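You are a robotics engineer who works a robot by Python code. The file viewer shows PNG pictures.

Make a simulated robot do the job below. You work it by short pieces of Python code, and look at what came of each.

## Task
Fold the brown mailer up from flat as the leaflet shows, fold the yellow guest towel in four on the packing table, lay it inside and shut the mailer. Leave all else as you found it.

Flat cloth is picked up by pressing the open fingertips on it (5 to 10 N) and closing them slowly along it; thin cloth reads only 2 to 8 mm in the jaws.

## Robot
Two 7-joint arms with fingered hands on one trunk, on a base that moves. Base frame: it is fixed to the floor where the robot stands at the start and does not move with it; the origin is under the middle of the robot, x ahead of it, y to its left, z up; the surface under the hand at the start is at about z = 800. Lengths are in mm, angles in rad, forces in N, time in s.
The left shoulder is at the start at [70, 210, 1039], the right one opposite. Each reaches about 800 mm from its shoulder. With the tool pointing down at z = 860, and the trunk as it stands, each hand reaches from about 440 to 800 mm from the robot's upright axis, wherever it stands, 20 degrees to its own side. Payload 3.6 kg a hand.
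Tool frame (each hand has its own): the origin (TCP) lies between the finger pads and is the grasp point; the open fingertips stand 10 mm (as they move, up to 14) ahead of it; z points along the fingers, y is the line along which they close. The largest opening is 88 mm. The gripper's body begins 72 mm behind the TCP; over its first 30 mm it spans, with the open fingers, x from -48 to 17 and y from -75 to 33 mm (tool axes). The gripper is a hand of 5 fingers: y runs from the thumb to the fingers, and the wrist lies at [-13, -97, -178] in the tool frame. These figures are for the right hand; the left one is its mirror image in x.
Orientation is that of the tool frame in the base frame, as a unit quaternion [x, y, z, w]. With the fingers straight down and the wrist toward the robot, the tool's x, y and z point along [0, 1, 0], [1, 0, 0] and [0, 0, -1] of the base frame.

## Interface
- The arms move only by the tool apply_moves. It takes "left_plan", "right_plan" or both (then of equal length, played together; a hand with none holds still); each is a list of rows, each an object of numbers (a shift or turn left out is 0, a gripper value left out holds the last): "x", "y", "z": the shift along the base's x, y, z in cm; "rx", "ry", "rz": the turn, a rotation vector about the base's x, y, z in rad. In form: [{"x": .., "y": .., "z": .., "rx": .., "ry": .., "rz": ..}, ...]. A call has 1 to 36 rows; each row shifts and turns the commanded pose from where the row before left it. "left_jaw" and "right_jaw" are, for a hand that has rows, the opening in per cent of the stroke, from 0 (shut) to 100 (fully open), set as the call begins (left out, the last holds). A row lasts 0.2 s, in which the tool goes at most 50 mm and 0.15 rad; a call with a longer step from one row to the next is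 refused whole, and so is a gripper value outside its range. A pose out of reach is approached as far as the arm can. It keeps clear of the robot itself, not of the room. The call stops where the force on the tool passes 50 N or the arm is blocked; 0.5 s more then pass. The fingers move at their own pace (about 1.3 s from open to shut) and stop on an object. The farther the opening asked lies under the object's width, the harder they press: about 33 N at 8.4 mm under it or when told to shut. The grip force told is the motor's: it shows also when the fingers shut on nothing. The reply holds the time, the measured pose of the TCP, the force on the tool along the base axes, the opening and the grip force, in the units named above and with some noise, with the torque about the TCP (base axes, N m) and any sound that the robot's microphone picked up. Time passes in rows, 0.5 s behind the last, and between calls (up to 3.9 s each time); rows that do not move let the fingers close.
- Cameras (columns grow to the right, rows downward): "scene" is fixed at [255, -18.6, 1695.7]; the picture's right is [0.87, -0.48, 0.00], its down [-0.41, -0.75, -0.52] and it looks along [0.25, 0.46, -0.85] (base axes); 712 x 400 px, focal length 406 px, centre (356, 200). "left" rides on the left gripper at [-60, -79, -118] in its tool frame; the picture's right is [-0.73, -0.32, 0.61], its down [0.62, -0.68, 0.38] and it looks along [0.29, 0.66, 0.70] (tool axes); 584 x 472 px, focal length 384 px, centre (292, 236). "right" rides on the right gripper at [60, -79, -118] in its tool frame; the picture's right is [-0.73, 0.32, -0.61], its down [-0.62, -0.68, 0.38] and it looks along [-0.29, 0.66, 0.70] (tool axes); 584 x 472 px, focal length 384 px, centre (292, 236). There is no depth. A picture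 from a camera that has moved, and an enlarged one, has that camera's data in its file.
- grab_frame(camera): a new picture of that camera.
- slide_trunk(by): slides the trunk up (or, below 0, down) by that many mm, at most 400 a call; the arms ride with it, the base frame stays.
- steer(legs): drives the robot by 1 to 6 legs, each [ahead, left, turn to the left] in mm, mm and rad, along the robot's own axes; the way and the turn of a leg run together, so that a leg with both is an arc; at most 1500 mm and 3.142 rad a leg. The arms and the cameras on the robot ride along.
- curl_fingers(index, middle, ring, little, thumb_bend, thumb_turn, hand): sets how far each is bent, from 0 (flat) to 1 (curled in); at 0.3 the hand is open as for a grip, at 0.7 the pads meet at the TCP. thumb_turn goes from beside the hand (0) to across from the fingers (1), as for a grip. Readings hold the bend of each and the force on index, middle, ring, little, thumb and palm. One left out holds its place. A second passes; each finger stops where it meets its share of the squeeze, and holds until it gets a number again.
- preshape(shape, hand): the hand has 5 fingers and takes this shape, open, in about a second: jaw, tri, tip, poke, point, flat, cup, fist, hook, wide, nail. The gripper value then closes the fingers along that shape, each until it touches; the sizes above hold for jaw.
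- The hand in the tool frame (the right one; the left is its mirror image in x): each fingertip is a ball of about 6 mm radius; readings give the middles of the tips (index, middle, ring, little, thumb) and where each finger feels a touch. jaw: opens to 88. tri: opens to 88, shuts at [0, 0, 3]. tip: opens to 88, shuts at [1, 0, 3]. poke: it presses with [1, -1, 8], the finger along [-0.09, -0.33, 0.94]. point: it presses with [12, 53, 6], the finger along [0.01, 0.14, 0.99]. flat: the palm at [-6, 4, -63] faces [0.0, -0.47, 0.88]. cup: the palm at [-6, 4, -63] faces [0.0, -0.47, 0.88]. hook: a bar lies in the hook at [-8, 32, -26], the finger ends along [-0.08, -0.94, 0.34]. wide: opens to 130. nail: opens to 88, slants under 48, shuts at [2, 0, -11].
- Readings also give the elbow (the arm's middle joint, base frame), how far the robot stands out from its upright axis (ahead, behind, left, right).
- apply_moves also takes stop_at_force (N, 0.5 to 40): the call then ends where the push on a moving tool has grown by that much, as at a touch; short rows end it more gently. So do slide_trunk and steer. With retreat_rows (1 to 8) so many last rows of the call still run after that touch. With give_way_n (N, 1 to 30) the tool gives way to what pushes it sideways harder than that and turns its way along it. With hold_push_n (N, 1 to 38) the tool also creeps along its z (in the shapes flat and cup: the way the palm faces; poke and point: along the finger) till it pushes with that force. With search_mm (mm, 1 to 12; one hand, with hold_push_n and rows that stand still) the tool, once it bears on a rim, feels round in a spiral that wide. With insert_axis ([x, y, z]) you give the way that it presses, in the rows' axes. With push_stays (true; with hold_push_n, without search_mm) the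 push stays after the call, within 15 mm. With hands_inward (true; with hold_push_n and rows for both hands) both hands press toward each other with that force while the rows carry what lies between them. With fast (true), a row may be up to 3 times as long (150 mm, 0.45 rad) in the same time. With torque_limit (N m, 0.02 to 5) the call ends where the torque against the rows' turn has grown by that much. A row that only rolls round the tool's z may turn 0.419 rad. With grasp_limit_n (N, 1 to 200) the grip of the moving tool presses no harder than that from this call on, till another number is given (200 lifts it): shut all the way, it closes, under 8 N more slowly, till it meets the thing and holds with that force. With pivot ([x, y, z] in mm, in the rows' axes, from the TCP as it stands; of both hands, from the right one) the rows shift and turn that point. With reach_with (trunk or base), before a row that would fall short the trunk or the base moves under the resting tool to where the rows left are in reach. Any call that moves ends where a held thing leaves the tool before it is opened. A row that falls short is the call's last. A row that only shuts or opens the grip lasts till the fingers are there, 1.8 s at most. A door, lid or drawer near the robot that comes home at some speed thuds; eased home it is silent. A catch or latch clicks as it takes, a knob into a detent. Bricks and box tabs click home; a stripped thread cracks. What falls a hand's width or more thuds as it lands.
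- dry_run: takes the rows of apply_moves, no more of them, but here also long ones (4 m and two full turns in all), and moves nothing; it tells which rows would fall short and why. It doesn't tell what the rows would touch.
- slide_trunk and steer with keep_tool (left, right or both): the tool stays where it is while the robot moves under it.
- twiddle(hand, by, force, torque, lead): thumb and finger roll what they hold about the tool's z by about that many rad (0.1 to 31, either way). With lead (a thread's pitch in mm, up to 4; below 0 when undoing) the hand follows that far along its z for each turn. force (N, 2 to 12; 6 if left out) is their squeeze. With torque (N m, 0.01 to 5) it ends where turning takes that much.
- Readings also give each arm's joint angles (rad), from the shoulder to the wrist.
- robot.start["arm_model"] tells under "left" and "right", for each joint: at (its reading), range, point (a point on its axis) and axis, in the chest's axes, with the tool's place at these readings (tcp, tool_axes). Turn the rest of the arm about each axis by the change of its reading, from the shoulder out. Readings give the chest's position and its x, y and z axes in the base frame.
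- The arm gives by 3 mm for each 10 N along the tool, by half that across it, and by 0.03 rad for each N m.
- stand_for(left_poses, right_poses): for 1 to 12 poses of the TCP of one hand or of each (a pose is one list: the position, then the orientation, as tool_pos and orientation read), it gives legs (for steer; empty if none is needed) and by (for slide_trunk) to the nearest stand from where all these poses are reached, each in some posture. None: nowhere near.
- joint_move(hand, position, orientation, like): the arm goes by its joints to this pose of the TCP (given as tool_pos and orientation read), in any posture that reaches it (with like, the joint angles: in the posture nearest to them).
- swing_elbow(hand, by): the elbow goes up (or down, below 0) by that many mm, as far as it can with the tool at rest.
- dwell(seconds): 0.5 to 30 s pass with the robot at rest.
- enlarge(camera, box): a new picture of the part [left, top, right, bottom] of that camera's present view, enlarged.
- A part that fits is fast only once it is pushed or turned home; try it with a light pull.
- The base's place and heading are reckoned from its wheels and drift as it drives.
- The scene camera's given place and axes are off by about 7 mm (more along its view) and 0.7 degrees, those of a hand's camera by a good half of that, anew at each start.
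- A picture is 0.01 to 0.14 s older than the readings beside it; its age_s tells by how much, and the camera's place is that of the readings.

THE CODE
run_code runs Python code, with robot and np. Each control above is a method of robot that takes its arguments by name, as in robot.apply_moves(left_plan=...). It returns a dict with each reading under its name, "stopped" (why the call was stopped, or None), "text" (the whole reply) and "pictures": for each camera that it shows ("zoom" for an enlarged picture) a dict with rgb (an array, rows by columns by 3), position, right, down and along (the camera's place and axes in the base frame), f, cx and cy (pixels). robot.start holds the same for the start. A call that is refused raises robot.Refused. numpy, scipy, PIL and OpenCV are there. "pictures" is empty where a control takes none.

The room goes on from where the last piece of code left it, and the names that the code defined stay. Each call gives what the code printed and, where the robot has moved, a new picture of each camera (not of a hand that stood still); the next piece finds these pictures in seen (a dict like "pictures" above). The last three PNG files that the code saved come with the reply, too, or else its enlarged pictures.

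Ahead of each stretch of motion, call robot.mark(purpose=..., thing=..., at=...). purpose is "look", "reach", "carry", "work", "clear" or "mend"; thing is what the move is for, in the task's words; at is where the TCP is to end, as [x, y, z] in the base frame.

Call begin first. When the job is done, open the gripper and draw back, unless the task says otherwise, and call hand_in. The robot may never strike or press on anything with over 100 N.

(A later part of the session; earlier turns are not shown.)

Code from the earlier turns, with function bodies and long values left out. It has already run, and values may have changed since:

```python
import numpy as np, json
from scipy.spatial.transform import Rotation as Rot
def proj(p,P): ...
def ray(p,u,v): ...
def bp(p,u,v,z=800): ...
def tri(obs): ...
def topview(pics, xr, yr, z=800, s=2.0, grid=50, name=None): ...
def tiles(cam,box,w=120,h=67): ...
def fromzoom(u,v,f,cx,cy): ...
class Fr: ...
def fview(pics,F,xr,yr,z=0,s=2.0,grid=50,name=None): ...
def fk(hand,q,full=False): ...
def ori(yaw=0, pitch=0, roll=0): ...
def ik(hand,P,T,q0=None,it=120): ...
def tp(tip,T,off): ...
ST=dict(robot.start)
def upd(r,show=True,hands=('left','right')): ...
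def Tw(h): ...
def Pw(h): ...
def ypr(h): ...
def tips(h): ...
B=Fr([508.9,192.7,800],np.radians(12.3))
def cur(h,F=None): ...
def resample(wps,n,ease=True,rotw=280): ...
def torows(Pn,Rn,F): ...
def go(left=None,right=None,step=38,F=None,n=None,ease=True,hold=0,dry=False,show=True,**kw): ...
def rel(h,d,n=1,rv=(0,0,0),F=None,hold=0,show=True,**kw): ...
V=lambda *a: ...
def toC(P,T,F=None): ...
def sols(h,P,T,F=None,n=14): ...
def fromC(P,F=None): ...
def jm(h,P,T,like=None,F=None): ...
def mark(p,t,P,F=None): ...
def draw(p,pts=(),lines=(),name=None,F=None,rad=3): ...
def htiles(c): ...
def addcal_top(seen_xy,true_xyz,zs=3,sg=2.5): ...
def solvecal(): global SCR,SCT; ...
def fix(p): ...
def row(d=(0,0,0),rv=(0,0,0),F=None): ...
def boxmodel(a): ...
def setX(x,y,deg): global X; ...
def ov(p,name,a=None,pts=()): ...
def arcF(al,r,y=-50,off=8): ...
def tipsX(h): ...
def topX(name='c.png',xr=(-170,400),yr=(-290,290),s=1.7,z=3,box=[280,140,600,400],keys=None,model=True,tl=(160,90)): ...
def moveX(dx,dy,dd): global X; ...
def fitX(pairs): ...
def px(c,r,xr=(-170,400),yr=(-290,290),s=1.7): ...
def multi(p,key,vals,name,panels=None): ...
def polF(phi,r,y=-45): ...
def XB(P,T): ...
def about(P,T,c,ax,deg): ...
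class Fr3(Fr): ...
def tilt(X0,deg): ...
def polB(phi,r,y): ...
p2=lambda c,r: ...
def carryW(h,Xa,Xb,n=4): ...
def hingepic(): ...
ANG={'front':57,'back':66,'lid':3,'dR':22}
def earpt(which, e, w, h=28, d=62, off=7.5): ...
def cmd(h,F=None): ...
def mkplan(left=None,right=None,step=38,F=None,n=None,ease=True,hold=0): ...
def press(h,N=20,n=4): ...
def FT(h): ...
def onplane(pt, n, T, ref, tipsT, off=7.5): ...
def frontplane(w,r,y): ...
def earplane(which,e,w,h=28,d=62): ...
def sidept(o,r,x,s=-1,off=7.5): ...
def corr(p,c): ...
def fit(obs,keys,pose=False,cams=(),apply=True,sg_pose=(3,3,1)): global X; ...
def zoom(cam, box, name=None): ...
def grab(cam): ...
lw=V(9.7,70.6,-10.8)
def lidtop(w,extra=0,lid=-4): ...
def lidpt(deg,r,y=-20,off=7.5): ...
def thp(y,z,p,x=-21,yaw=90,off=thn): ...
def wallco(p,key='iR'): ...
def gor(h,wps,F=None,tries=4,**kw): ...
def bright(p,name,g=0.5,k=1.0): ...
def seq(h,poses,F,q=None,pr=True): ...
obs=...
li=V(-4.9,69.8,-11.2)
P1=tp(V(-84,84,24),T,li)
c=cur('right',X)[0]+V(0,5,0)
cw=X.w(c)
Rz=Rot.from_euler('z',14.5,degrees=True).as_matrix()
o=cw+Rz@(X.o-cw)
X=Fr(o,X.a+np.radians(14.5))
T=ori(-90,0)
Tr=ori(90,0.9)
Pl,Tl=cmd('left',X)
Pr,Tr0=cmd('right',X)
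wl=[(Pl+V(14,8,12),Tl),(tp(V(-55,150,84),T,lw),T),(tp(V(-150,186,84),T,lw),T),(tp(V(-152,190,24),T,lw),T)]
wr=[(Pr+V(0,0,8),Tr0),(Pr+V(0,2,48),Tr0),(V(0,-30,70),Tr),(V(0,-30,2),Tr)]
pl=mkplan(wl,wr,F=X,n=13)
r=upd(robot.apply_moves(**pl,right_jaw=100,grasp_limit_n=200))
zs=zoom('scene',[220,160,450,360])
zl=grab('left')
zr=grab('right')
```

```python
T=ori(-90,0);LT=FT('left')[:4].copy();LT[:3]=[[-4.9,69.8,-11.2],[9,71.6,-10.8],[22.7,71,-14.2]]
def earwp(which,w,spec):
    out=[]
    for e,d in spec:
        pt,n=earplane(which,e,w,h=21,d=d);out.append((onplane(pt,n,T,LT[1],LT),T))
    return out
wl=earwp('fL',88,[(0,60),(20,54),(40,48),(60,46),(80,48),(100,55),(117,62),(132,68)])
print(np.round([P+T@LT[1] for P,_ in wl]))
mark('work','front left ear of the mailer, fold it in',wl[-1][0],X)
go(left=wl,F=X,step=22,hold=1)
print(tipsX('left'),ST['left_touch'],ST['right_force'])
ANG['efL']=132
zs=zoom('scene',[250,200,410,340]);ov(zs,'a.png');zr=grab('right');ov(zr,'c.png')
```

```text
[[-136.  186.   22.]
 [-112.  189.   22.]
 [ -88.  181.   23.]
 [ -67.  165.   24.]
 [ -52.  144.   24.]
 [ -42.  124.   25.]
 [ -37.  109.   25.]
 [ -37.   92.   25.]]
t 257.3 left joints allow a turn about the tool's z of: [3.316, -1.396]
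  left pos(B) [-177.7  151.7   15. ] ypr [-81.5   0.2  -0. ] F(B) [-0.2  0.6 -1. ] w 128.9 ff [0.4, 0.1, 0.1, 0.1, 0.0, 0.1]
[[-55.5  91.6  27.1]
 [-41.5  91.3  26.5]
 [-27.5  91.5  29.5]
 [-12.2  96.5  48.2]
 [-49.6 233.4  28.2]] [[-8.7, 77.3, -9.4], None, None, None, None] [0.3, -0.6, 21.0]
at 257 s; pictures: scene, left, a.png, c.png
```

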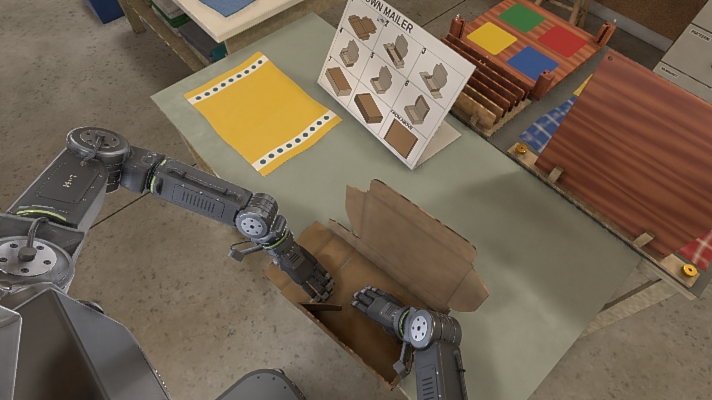

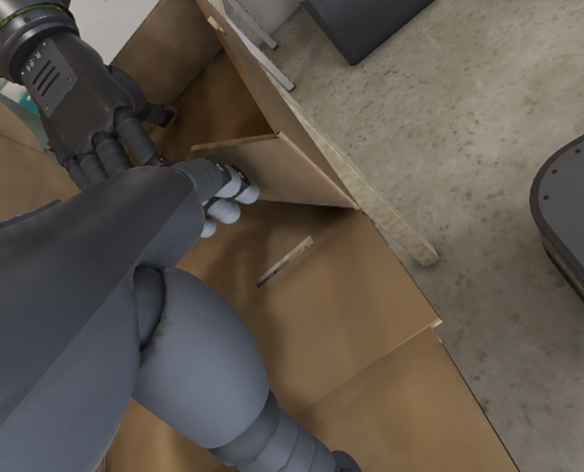

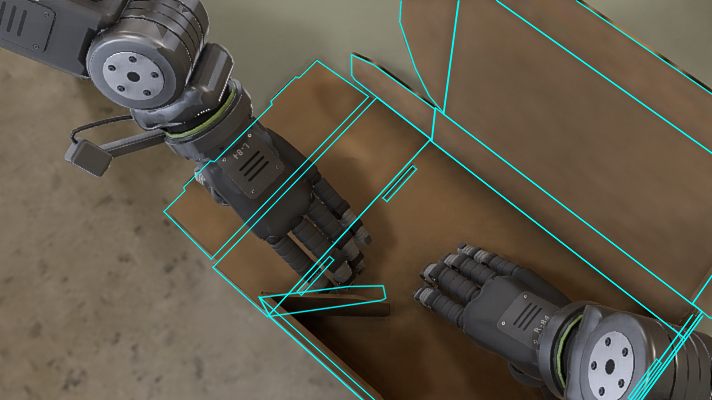

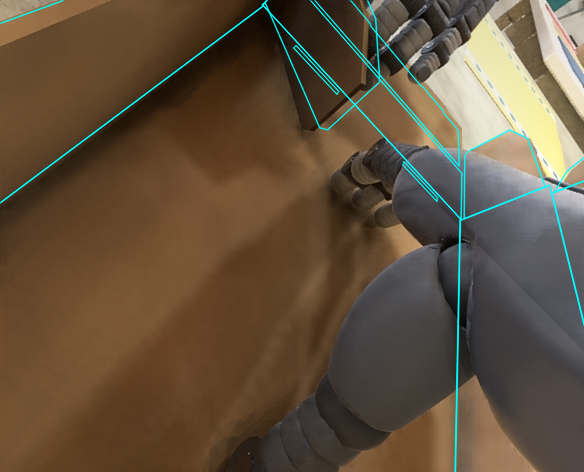

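```python
P,T=cur('left',X)
r=go(left=[(P+V(-6,-6.5,0),T),(P+V(-13,-12,0),T)],F=X,step=6,ease=False,stop_at_force=3.5)
print(tipsX('left'),ST['left_touch'],ST['right_force'])
zs=zoom('scene',[250,200,410,340]);multi(zs,'efL',[140,150,160],'a.png')
```

```text
t 258.5 left joints allow a turn about the tool's z of: [3.491, -1.396]
  left pos(B) [-185.6  138.2   15.5] ypr [-81.4   0.2  -0. ] F(B) [-0.4  0.8  0.2] w 129.8 ff [0.6, 0.0, 0.0, 0.0, 0.1, 0.0]
[[-64.5  79.2  29. ]
 [-51.3  79.1  27. ]
 [-37.3  79.3  30. ]
 [-22.   84.3  48.7]
 [-59.5 221.2  28.7]] [[-11.1, 72.5, -14.2], None, None, None, None] [0.0, -1.7, 20.6]
at 258 s; pictures: scene, left, a.png
```

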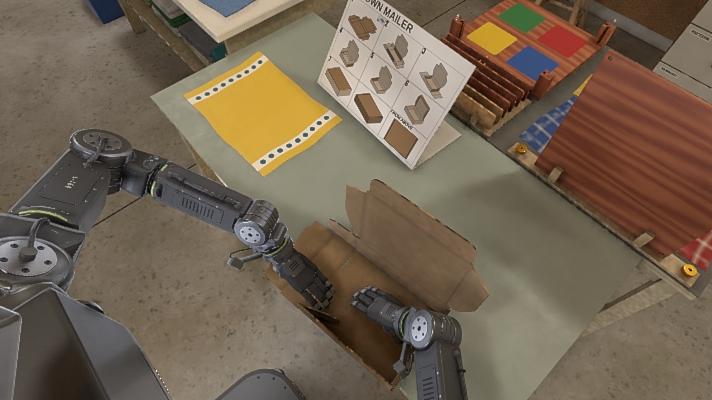

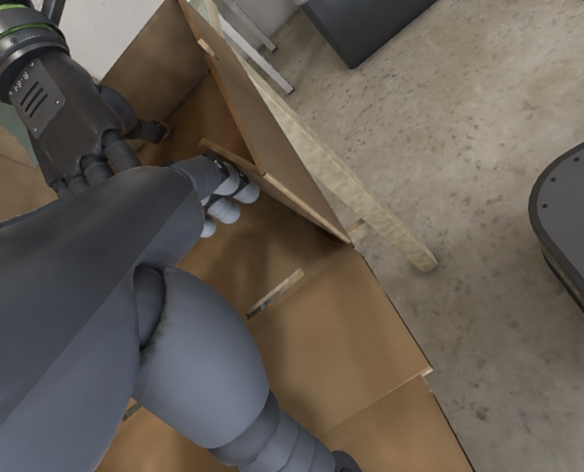

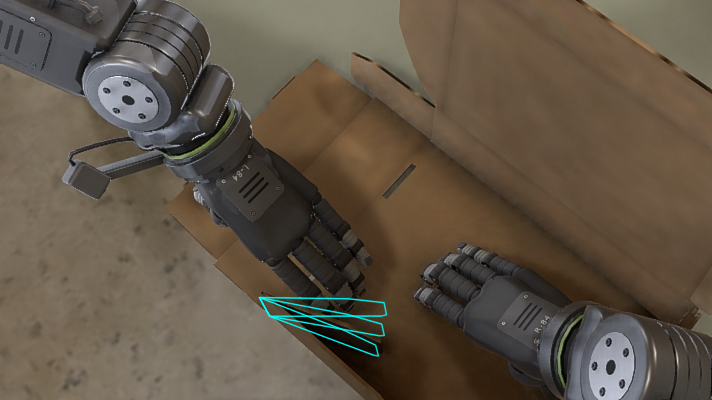

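```python
T=ori(-90,0)
W=lambda *p:(tp(V(*p),T,LT[1]),T)
wl=[W(-36,100,25),W(-32,135,27),W(-20,175,50),W(30,192,82),W(134,194,82),W(134,192,24)]
mark('reach','rear left ear of the mailer',wl[-1][0],X)
r=go(left=wl,F=X,step=34)
if not r['stopped']:
    wl=earwp('bL',86,[(0,62),(20,62),(40,62),(60,62),(80,62),(100,68),(118,72),(135,76),(151,80)])
    print(np.round([P+T@LT[1] for P,_ in wl]))
    mark('work','rear left ear of the mailer, fold it in',wl[-1][0],X)
    go(left=wl,F=X,step=22,hold=1)
print(tipsX('left'),ST['left_touch'],ST['right_force'])
ANG.update(efL=80,ebL=151)
zs=zoom('scene',[250,200,410,340]);ov(zs,'a.png');zr=grab('right');ov(zr,'c.png')
```

```text
t 261.2 left joints allow a turn about the tool's z of: [0.524, -0.698]
  left pos(B) [-19.8 279.2  13.8] ypr [-81.1  -0.2  -0.2] F(B) [ 0.  -0.4  0.4] w 129.8 ff [0.0, 0.0, 0.1, 0.0, 0.0, 0.0]
[[119. 188.  21.]
 [ 95. 191.  23.]
 [ 71. 184.  25.]
 [ 50. 168.  26.]
 [ 38. 145.  27.]
 [ 29. 123.  28.]
 [ 26. 106.  28.]
 [ 27.  89.  28.]
 [ 33.  70.  27.]]
t 263.9 left joints allow a turn about the tool's z of: [2.618, -1.571]
  left pos(B) [-100.8  143.1   16.9] ypr [-81.6  -0.1  -0.1] F(B) [ 0.6 -0.2  0.6] w 129.7 ff [0.0, 0.1, 0.0, 0.5, 0.0, 0.0]
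[[ 17.6  72.   28.7]
 [ 33.9  70.9  27.4]
 [ 47.1  71.3  30.9]
 [ 62.5  76.4  48.6]
 [ 25.2 213.3  30.6]] [None, None, None, [41.7, 70.7, -31.0], None] [-0.8, 0.6, 21.6]
at 264 s; pictures: scene, left, a.png, c.png
```

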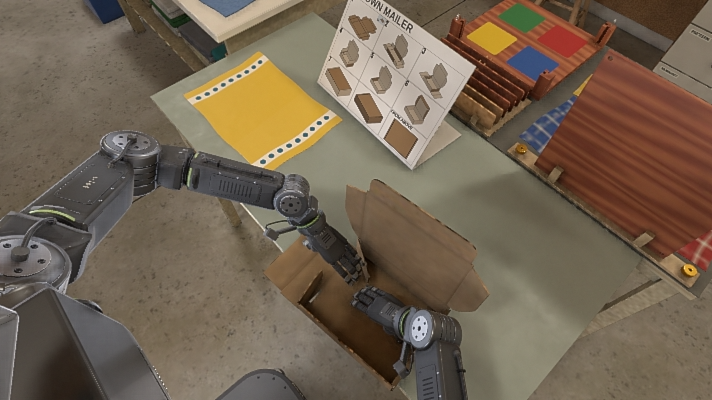

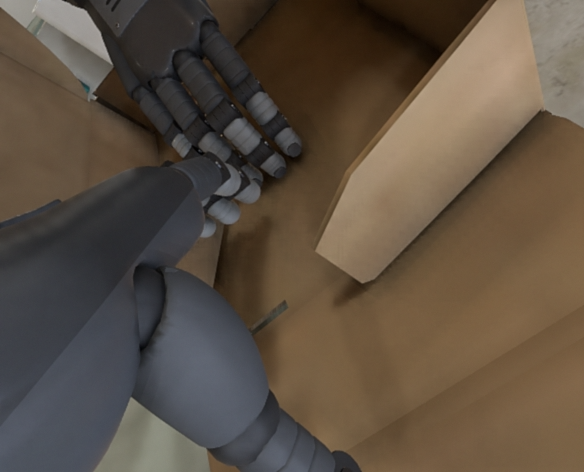

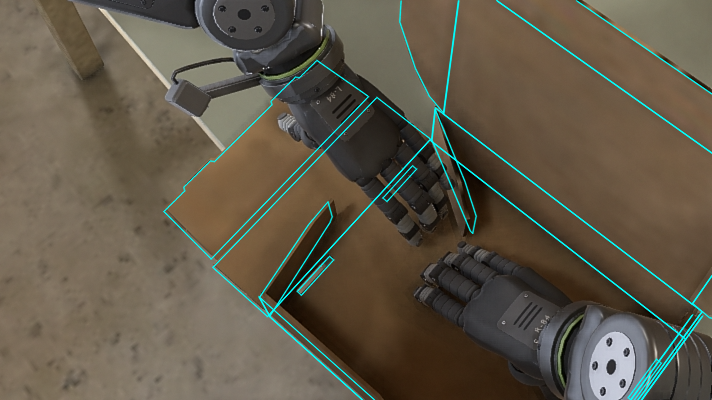

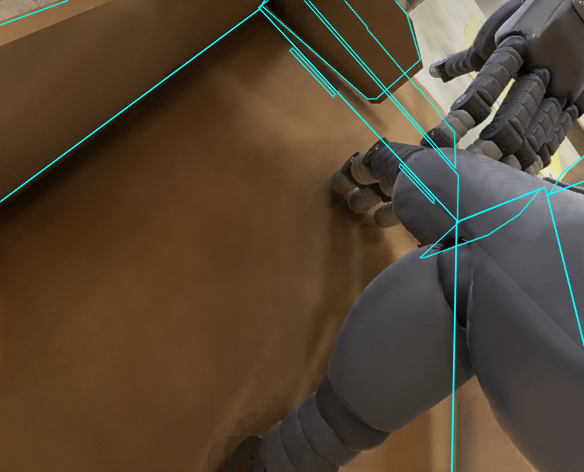

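```python
T=ori(-90,0);T2=ori(-90,20)
W=lambda p,Tt=T:(tp(V(*p),Tt,LT[1]),Tt)
print('edge x at y=228:',[round(X.l(B.w(V(-162,yy,0)))[0]) for yy in (200,230,330)])
r=go(left=[W((41,67,27))],F=X,step=6,ease=False)
wl=[W((30,100,27)),W((38,140,27)),W((36,180,30)),W((-20,245,42),ori(-90,6)),W((-72,278,25),ori(-90,14)),W((-74,276,-36),T2),W((-74,232,-38),T2)]
mark('reach','left side wall of the mailer, under its overhang',wl[-1][0],X)
r=go(left=wl,F=X,step=32)
print(tipsX('left'))
def arcL(th,r,x,Tt): a=np.radians(th);return W((x,128+r*np.cos(a),1.9+r*np.sin(a)),Tt)
if not r['stopped'] and max(ST['left_finger forces'])<2:
    wl=[arcL(-10,102,-74,T2),arcL(5,100,-74,T2),arcL(20,100,-72,T2),arcL(36,100,-66,T2)]
    mark('work','left outer side wall of the mailer, fold it up',wl[-1][0],X)
    go(left=wl,F=X,step=20)
print(tipsX('left'),ST['left_touch'],ST['right_force'])
ANG.update(efL=88,ebL=88,oL=42)
zs=zoom('scene',[250,200,410,340]);ov(zs,'a.png');zr=grab('right');ov(zr,'c.png')
```

```text
edge x at y=228: [-27, -23, -8]
t 264.8 left joints allow a turn about the tool's z of: [2.443, -1.571]
  left pos(B) [-92.1 138.9  16.3] ypr [-81.6   0.3   0.2] F(B) [-0.5 -0.3 -0.8] w 129.7 ff [0.0, 0.1, 0.0, 0.3, 0.0, 0.0]
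t 267.9 left joints allow a turn about the tool's z of: [2.094, -1.745]
  left pos(B) [-231.6  282.1  -74.4] ypr [-81.5  19.8  -0. ] F(B) [-0.1 -0.7  0. ] w 129.7 ff [0.0, 0.0, 0.1, 0.1, 0.0, 0.1]
[[-90.9 237.3 -39.3]
 [-74.6 235.8 -40.1]
 [-61.4 237.4 -37. ]
 [-46.3 248.6 -20.4]
 [-83.5 370.7 -85.7]]
t 269.9 left joints allow a turn about the tool's z of: [2.618, -1.222]
  left pos(B) [-218.6  254.2   24.2] ypr [-81.3  19.7   0.1] F(B) [-1.4  1.6 -2.2] w 129.8 ff [0.0, 1.7, 0.0, 0.0, 0.1, 0.0]
[[-82.  207.6  59.2]
 [-65.6 206.8  58.2]
 [-52.5 207.9  61.5]
 [-37.4 219.1  78.2]
 [-75.  341.2  13. ]] [None, [8.5, 78.4, -27.8], None, None, None] [-1.2, -0.6, 20.6]
at 270 s; pictures: scene, left, a.png, c.png
```

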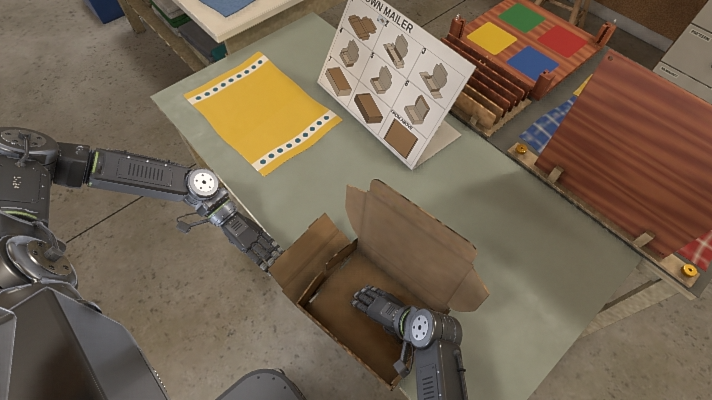

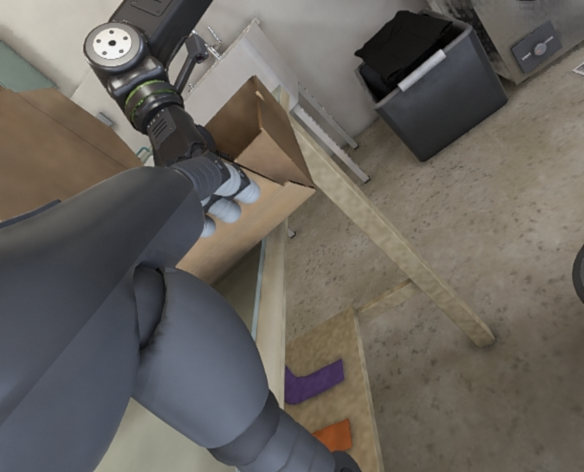

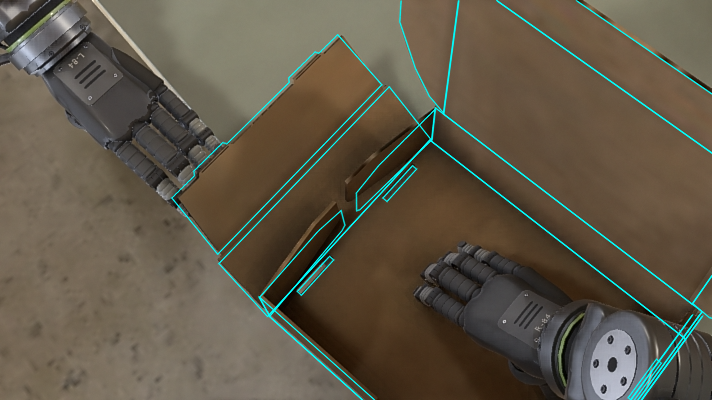

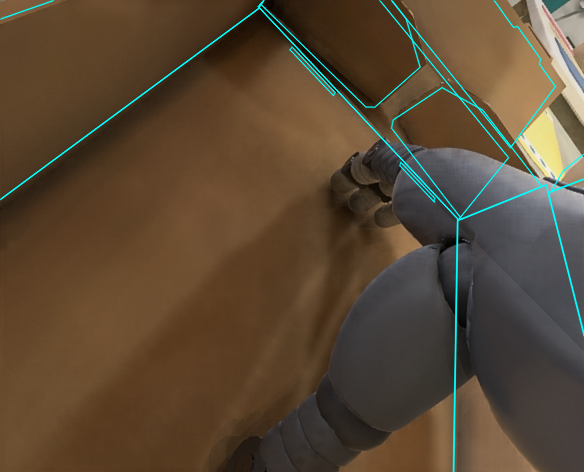

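```python
wl=[arcL(54,100,-56,ori(-90,23)),arcL(70,100,-40,ori(-90,27)),arcL(82,100,-26,ori(-90,30))]
r=go(left=wl,F=X,step=24)
print(tipsX('left'),ST['left_touch'],ST['right_force'])
ANG.update(oL=88)
zs=zoom('scene',[250,200,410,340]);ov(zs,'a.png');zr=grab('right');ov(zr,'c.png')
```

```text
t 271.5 left joints allow a turn about the tool's z of: [2.269, -1.222]
  left pos(B) [-167.3  189.6   55.9] ypr [-81.8  30.2   0.1] F(B) [-0.3  0.8  0.9] w 129.6 ff [0.0, 1.5, 0.1, 0.1, 0.0, 0.1]
[[-41.4 143.6 101.7]
 [-25.  142.4 100.8]
 [-11.9 144.  103.9]
 [  3.3 157.9 118.2]
 [-33.3 266.4  31.9]] [None, [8.7, 74.6, -6.6], None, None, None] [-0.7, 0.4, 19.8]
at 272 s; pictures: scene, left, a.png, c.png
```

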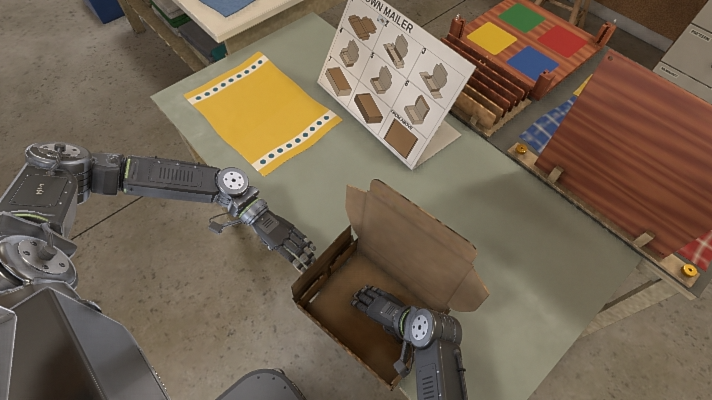

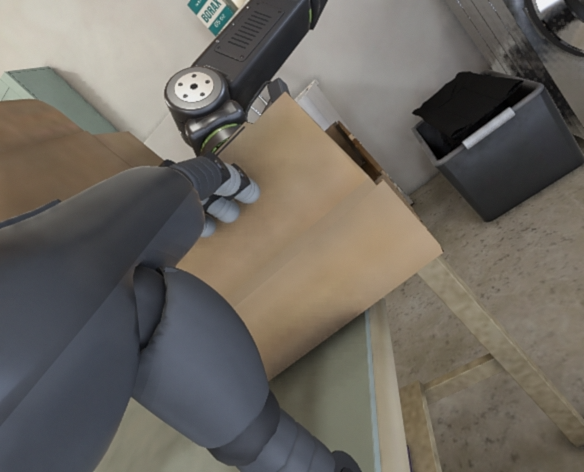

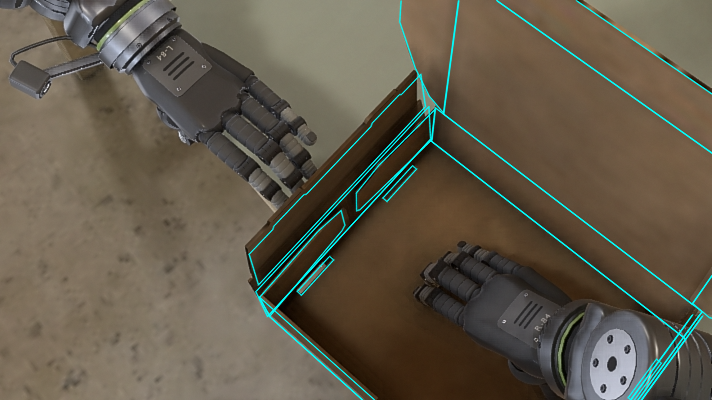

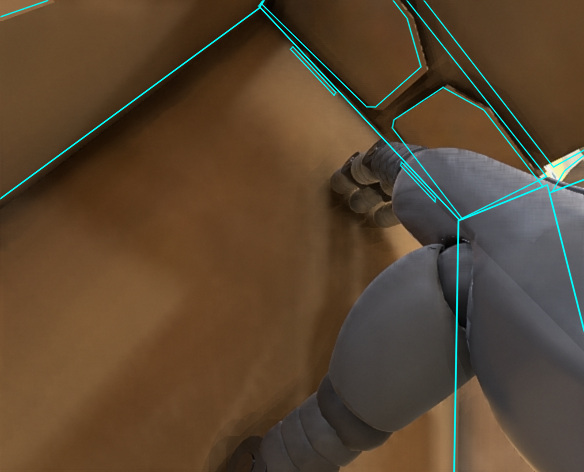

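```python
ct=V(9,30,3)
Wc=lambda p,pit:(tp(V(*p),ori(-90,pit),ct),ori(-90,pit))
w0=cmd('left',X);w1=Wc((-18,134,100),36)
rows=torows(*resample([w0,w1],5,False),X)+[{},{}]
ww=[w1,Wc((-14,114,100),40),Wc((-10,101,95),40),Wc((-6,89,83),30),Wc((-4,85,69),20),Wc((-4,86,52),8)]
rows+=torows(*resample(ww,14,True),X)
print(robot.dry_run(left_plan=rows)['text'][:60])
mark('work','left inner wall of the mailer, roll it down',ww[-1][0],X)
r=upd(robot.apply_moves(left_plan=rows,left_jaw=37))
print(tipsX('left'),FT('left'),ST['left_touch'])
ANG.update(oL=90,sL=65,iL=52)
zs=zoom('scene',[250,200,410,340]);ov(zs,'a.png');zr=grab('right');ov(zr,'c.png')
```

```text
every row is in reach
left fingertips at the last pose, as n
t 276.4 left joints allow a turn about the tool's z of: [2.967, -1.571]
  left pos(B) [-134.9  109.8   54.2] ypr [-81.    8.3   0.2] F(B) [-1.1 -1.2  2.9] w 49.2 ff [0.0, 3.7, 0.0, 0.0, 0.0, 0.0]
  right pos(B) [-101.6  -27.9   -4.6] ypr [98.7  1.  -0.3] F(B) [-1.2  0.6 19.9] w 130.0 ff [0.0, 10.2, 0.0, 0.0, 10.5, 0.1]
[[-19.2  83.7  54.7]
 [ -5.4  82.5  55.1]
 [  9.1  86.1  58.5]
 [ 22.   84.3  69.6]
 [-14.5 144.6  46.2]] [[ -5.3  30.6   4. ]
 [  8.5  31.9   3.8]
 [ 23.1  29.    0. ]
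 [ 36.   32.4 -10.7]
 [ -0.2 -30.9   3.6]] [None, [8.5, 31.1, 9.0], None, None, None]
at 276 s; pictures: scene, left, a.png, c.png
```

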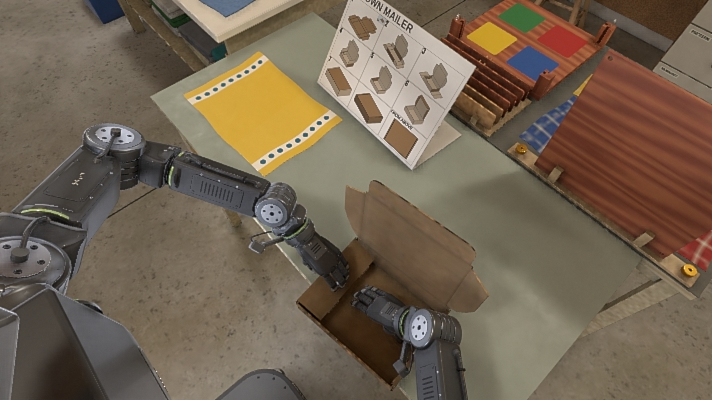

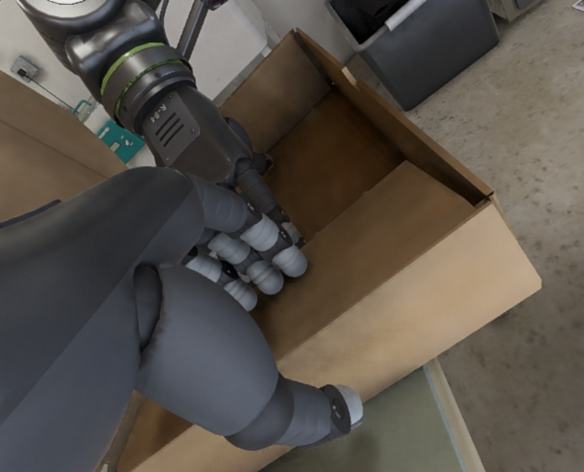

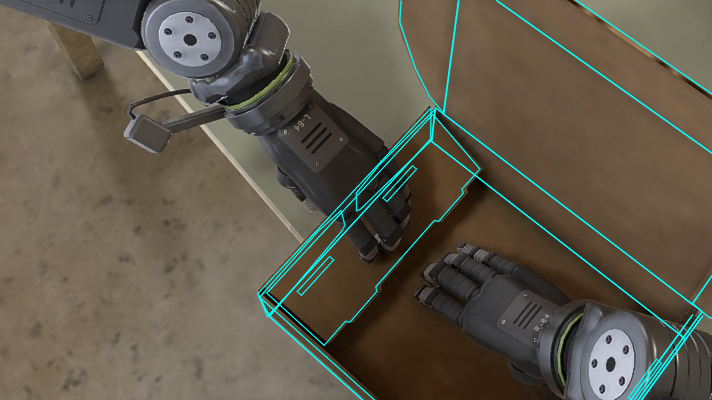

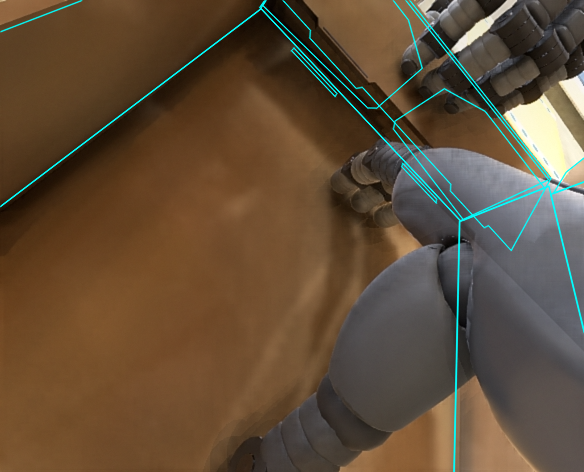

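```python
T=ori(-90,0)
r=go(left=[Wc((-4,87,42),3),(V(-13,123,33),T)],F=X,step=12)
print(tipsX('left'))
if max(ST['left_finger forces'])<9:
    r=upd(robot.apply_moves(left_plan=[row((0,1,0),F=X)]+[{}]*5,left_jaw=0,grasp_limit_n=16))
    print(tipsX('left'),FT('left'),ST['left_touch'])
zr=zoom('right',[250,0,430,140]);bright(zr,'c.png',0.6,1.3)
```

```text
t 278.1 left joints allow a turn about the tool's z of: [2.967, -1.396]
  left pos(B) [-137.   120.3   35.9] ypr [-81.2   0.4  -0.2] F(B) [ 0.5 -2.   4.7] w 48.2 ff [0.2, 4.0, 0.1, 0.0, 0.0, 0.1]
[[-19.8  94.7  32.1]
 [ -4.6  96.2  33.3]
 [  8.6  96.5  36. ]
 [ 21.5  93.2  46.7]
 [-15.  156.2  32.1]]
t 281.9 left joints allow a turn about the tool's z of: [2.967, -1.396]
  left pos(B) [-136.8  124.2   34. ] ypr [-81.4  -0.2  -0.3] F(B) [-0.4  4.9 -0.3] w 22.4 ff [1.9, 2.0, 0.9, 0.0, 11.0, 0.1]
  right pos(B) [-101.3  -27.4   -4.6] ypr [98.8  1.3 -0.4] F(B) [-0.3 -1.4 21. ] w 130.3 ff [0.1, 12.6, 0.0, 0.0, 7.7, 0.1]
[[-19.  102.1  29.6]
 [ -4.4 102.4  31. ]
 [  9.4 103.2  33.1]
 [ 21.3 100.3  43.6]
 [-14.6 132.4  31.4]] [[-5.1 27.   4.3]
 [ 9.5 26.7  2.9]
 [23.2 25.9  0.7]
 [35.1 28.8 -9.9]
 [-0.7 -3.3  2.6]] [[-4.8, 23.4, 5.3], [9.1, 23.1, 5.0], [23.1, 21.6, 1.3], None, [-0.2, 0.7, 2.0]]
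at 282 s; pictures: scene, left, c.png
```

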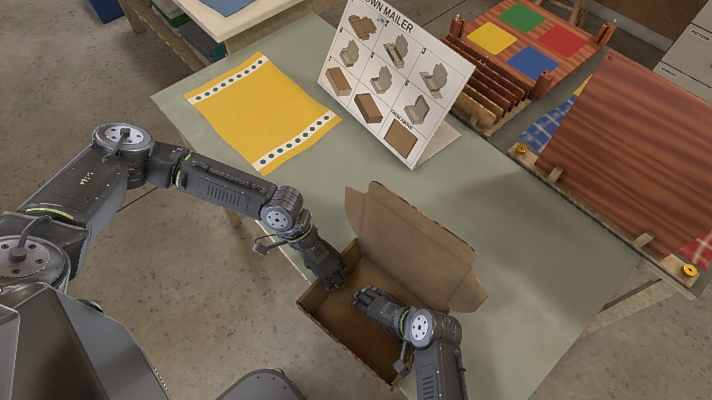

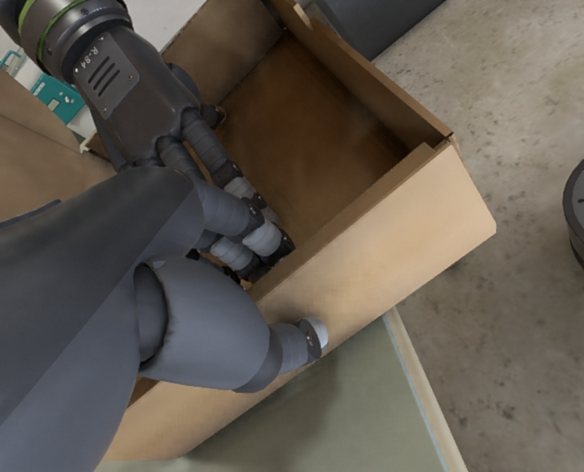

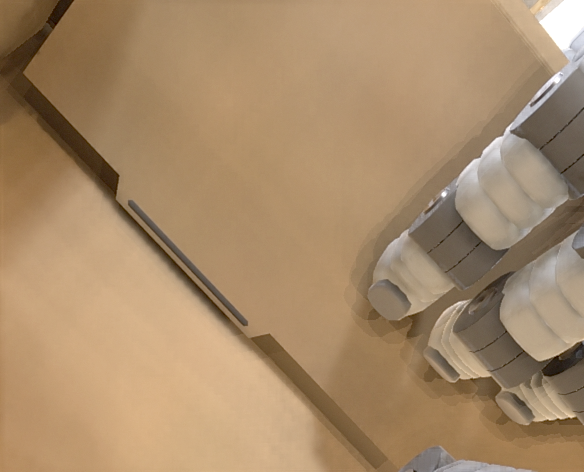

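```python
r=upd(robot.apply_moves(left_plan=[row((0,1.5,0),F=X)]*2+[{}]*3,left_jaw=0,grasp_limit_n=30))
print(tipsX('left'),FT('left'),ST['left_touch'])
zr=zoom('right',[250,0,430,140]);bright(zr,'c.png',0.6,1.3)
```

```text
t 283.6 left joints allow a turn about the tool's z of: [2.967, -1.396]
  left pos(B) [-137.1  124.7   33.3] ypr [-81.5   0.1  -0.4] F(B) [-0.9  3.8  0.6] w 19.4 ff [8.6, 5.7, 3.3, 0.1, 21.7, 0.1]
  right pos(B) [-101.1  -27.7   -4.6] ypr [98.8  1.2 -0.3] F(B) [-0.4 -1.2 20.9] w 130.2 ff [0.1, 12.5, 0.0, 0.0, 8.1, 0.0]
[[-19.5 103.6  30.9]
 [ -5.5 103.3  30.7]
 [  8.7 104.2  32.4]
 [ 21.5 104.8  43.4]
 [-14.5 130.6  32. ]] [[ -5.4  26.1   2.5]
 [  8.6  26.3   2.6]
 [ 22.8  25.4   0.8]
 [ 35.5  24.8 -10.3]
 [ -0.4  -1.    1.3]] [[-5.1, 22.9, 4.2], [10.4, 22.8, 4.6], [23.1, 22.1, 1.5], None, [-0.4, 1.9, 0.8]]
at 284 s; pictures: scene, c.png
```

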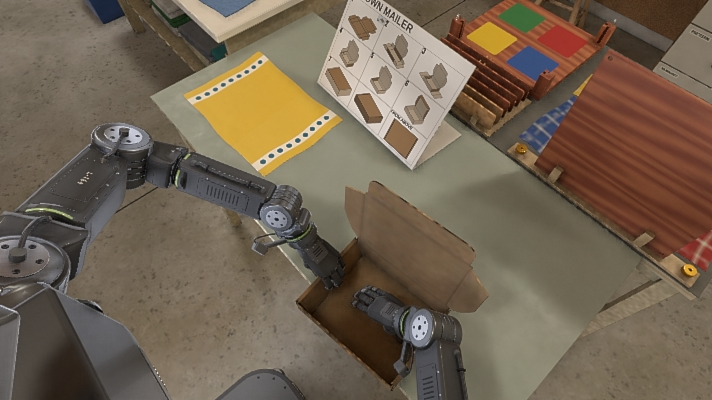

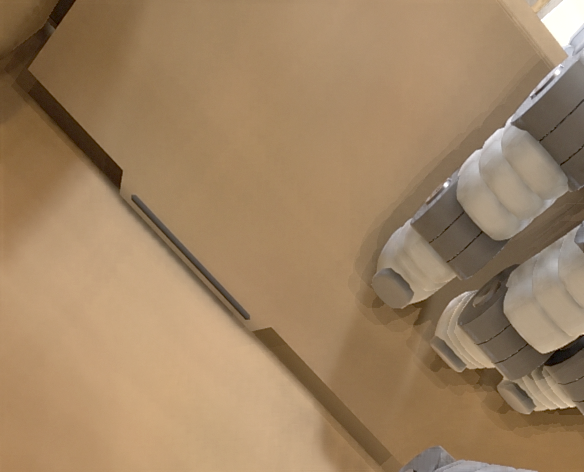

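```python
r=upd(robot.apply_moves(left_plan=[row((0,1,2),F=X)]*2+[{}]*3,left_jaw=0,grasp_limit_n=200))
print(tipsX('left'),FT('left'),ST['left_touch'])
zr=zoom('right',[250,0,430,140]);bright(zr,'c.png',0.6,1.3)
```

```text
t 284.8 left joints allow a turn about the tool's z of: [2.967, -1.396]
  left pos(B) [-137.   126.3   34. ] ypr [-81.7  -0.1  -0.3] F(B) [-1.  -2.7 -8.1] w 19.0 ff [11.5, 7.9, 4.5, 0.0, 23.5, 0.0]
  right pos(B) [-100.9  -27.8   -4.6] ypr [98.8  1.2 -0.3] F(B) [-0.6  0.7 20.7] w 130.2 ff [0.0, 12.2, 0.0, 0.0, 8.4, 0.0]
[[-19.3 105.2  31.5]
 [ -5.1 105.1  31. ]
 [  8.9 105.7  33. ]
 [ 21.7 106.3  44.1]
 [-13.4 131.3  33.3]] [[ -5.4  26.1   2.5]
 [  8.8  26.1   2.9]
 [ 22.8  25.4   0.8]
 [ 35.5  24.8 -10.3]
 [  0.4   0.    0.7]] [[-5.3, 22.1, 4.0], [9.1, 22.8, 3.7], [22.9, 21.9, 1.2], None, [-0.2, 4.0, 0.8]]
at 285 s; pictures: scene, c.png
```

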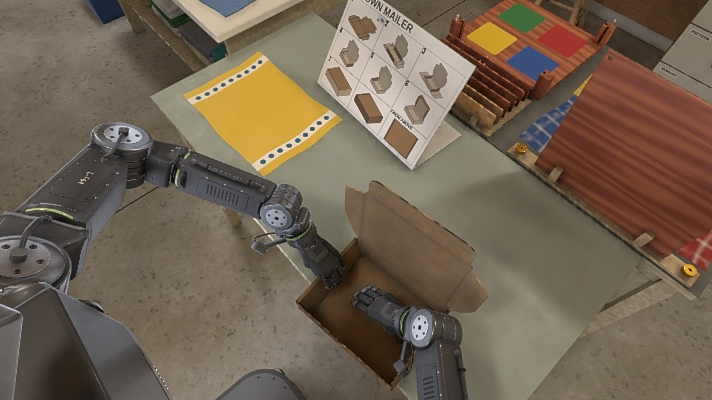

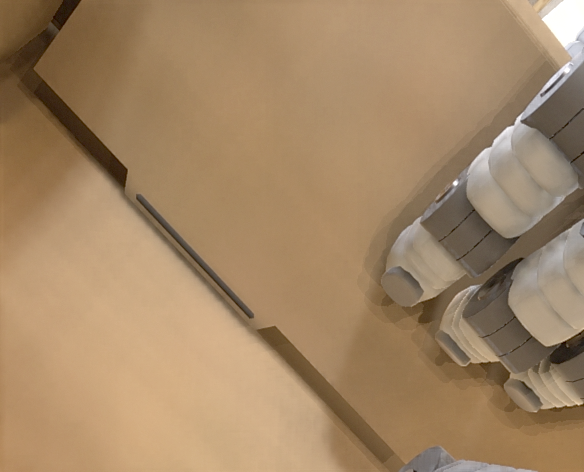

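```python
za=zoom('left',[380,100,500,200]);bright(za,'a.png',0.6,1.2)
zb=zoom('right',[225,0,325,80]);bright(zb,'b.png',0.5,1.6)
zc=zoom('scene',[285,228,395,318]);bright(zc,'c.png',0.6,1.3)
```

```text
at 285 s; pictures: a.png, b.png, c.png
```

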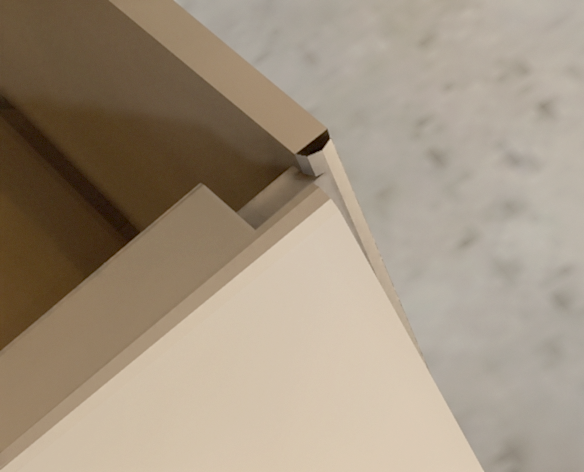

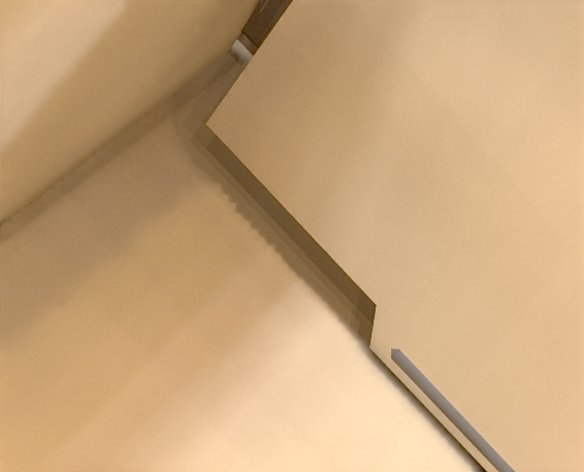

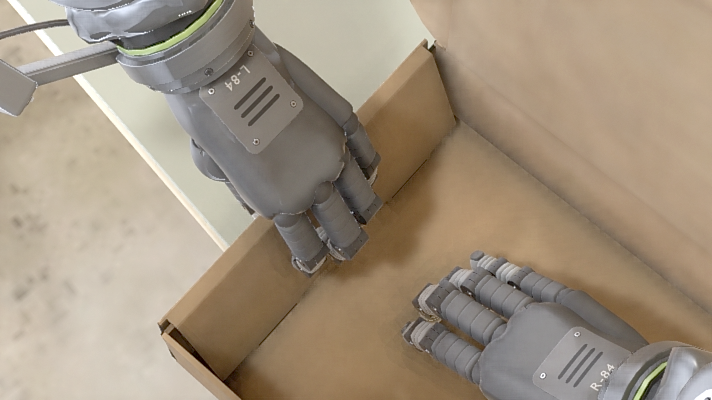

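```python
P,T=cmd('left',X);Pm,Tm=cur('left',X);c=Pm+Tm@V(0,3,0.8)
P2,T2=about(P+V(0,0,-2.5),T,c,(1,0,0),-14)
print((T2@V(0,26,3))-(T@V(0,26,3)))
r=gor('left',[(P2,T2)],X,n=5,ease=False,hold=2)
print(tipsX('left'),FT('left'),ST['left_touch'])
zr=zoom('right',[250,0,430,140]);bright(zr,'c.png',0.6,1.3)
```

```text
[3.46944695e-18 3.68062857e-02 6.37914525e+00]
t 286.6 left joints allow a turn about the tool's z of: [2.793, -0.175]
  left pos(B) [-135.9  128.6   32.4] ypr [-81.8  13.7  -0. ] F(B) [-2.   6.2 -2. ] w 8.5 ff [10.9, 6.9, 5.2, 1.7, 31.3, 0.1]
[[-17.8 113.   34.1]
 [ -2.8 113.5  34.3]
 [ 11.  113.4  37.3]
 [ 22.5 112.2  48. ]
 [-11.5 129.7  32.2]] [[ -5.4  20.2   3.2]
 [  9.6  19.7   2.8]
 [ 23.4  20.4  -0.1]
 [ 34.9  24.  -10.2]
 [  0.8   3.5   1.1]] [[-4.9, 17.0, 1.9], [8.3, 16.7, 1.6], [23.0, 16.9, -1.2], [35.0, 19.3, -12.2], [0.6, 6.0, 2.4]]
at 287 s; pictures: scene, left, c.png
```

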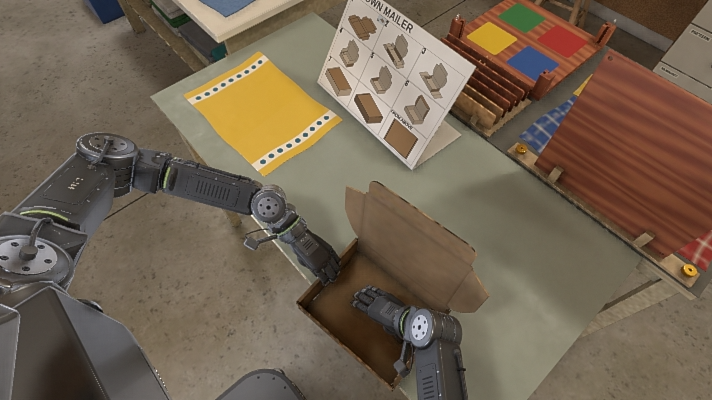

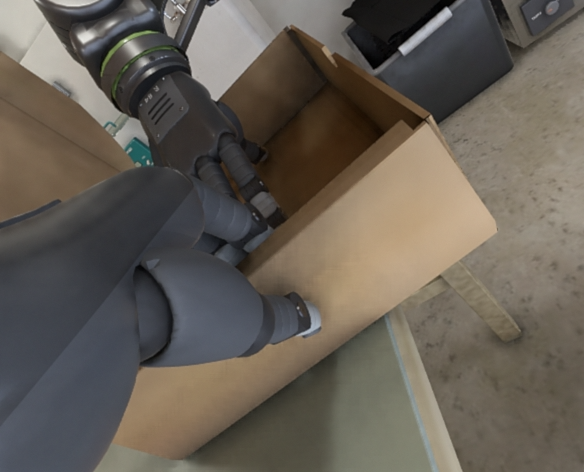

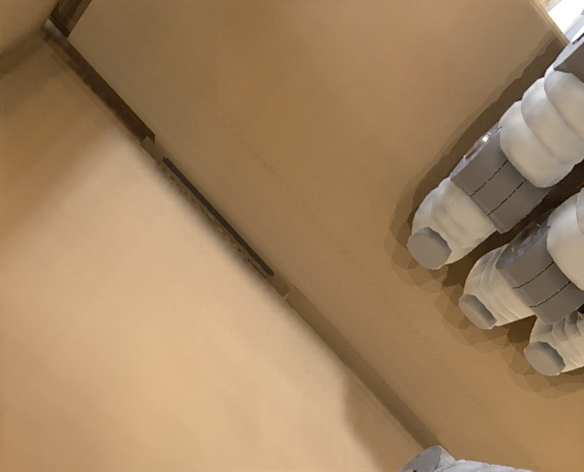

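```python
P,T=cur('left',X)
r=gor('left',[(V(P[0],P[1]+1,27),ori(-90,5)),(V(P[0],P[1]+1,21),ori(-90,0))],X,n=5,ease=False,hold=2,left_jaw=0,grasp_limit_n=11)
print(tipsX('left'),ST['left_touch'])
zr=zoom('right',[250,0,430,140]);bright(zr,'c.png',0.6,1.3)
```

```text
t 288.3 left joints allow a turn about the tool's z of: [2.967, -1.396] | heard: click, click
  left pos(B) [-136.4  127.4   26.4] ypr [-81.8   0.3  -0.1] F(B) [-2.   2.3 10.3] w 8.9 ff [0.8, 2.3, 2.9, 0.0, 8.9, 0.1]
[[-18.  111.   23.2]
 [ -5.5 111.1  24.9]
 [  9.8 112.6  26.8]
 [ 21.6 108.4  36.5]
 [-12.9 130.   25. ]] [[-5.3, 16.8, 2.3], [8.6, 16.4, 1.7], [22.8, 16.1, -0.5], None, [0.4, 7.1, 1.5]]
at 288 s; pictures: scene, left, c.png
```

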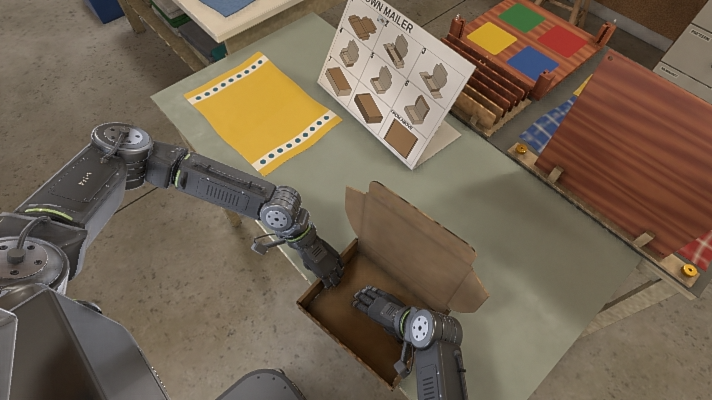

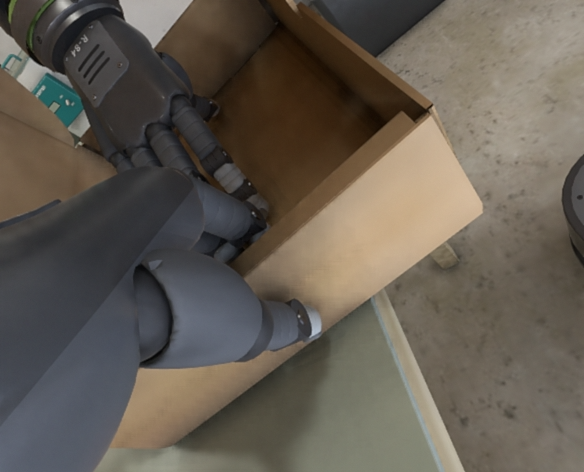

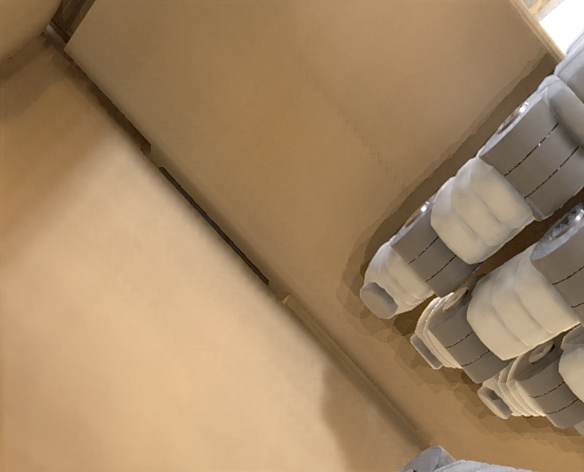

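```python
ANG.update(oL=90,sL=88,iL=92,efL=90,ebL=90)
P,T=cmd('right')
wr=[(P+V(0,0,45),T),(P+V(-12,-6,95),ori(92,0)),(V(-150,-110,140),ori(55,0)),(V(-150,-200,150),ori(15,0))]
mark('clear','base of the mailer',wr[-1][0])
r=go(right=wr,step=42)
if not r['stopped']:
    P,T=cur('left')
    wl=[(P+V(6,0,0.5),T),(P+V(100,4,0.5),ori(-80,0))]
    mark('carry','mailer, fully back onto the table',wl[-1][0])
    r=gor('left',wl,B,step=22,left_jaw=0,grasp_limit_n=200)
    setX(-25,0,0)
    zs=zoom('scene',[260,130,500,380]);ov(zs,'a.png');zl=grab('left');ov(zl,'b.png');zr=grab('right');ov(zr,'c.png')
```

```text
t 292.0 right joints allow a turn about the tool's z of: [0.175, -3.84]
  right pos(B) [-151.5 -200.9  147. ] ypr [15.  -0.4  0.3] F(B) [ 1.  -0.5 -0.4] w 129.5 ff [0.0, 0.1, 0.1, 0.1, 0.1, 0.0]
t 293.8 left joints allow a turn about the tool's z of: [1.047, -1.745]
  left pos(B) [-35.4 129.   25.2] ypr [-79.9   0.3  -0.2] F(B) [-0.8  0.1  3.2] w 8.9 ff [16.9, 7.9, 3.0, 0.0, 28.6, 0.0]
at 294 s; pictures: scene, right, left, a.png, b.png, c.png
```

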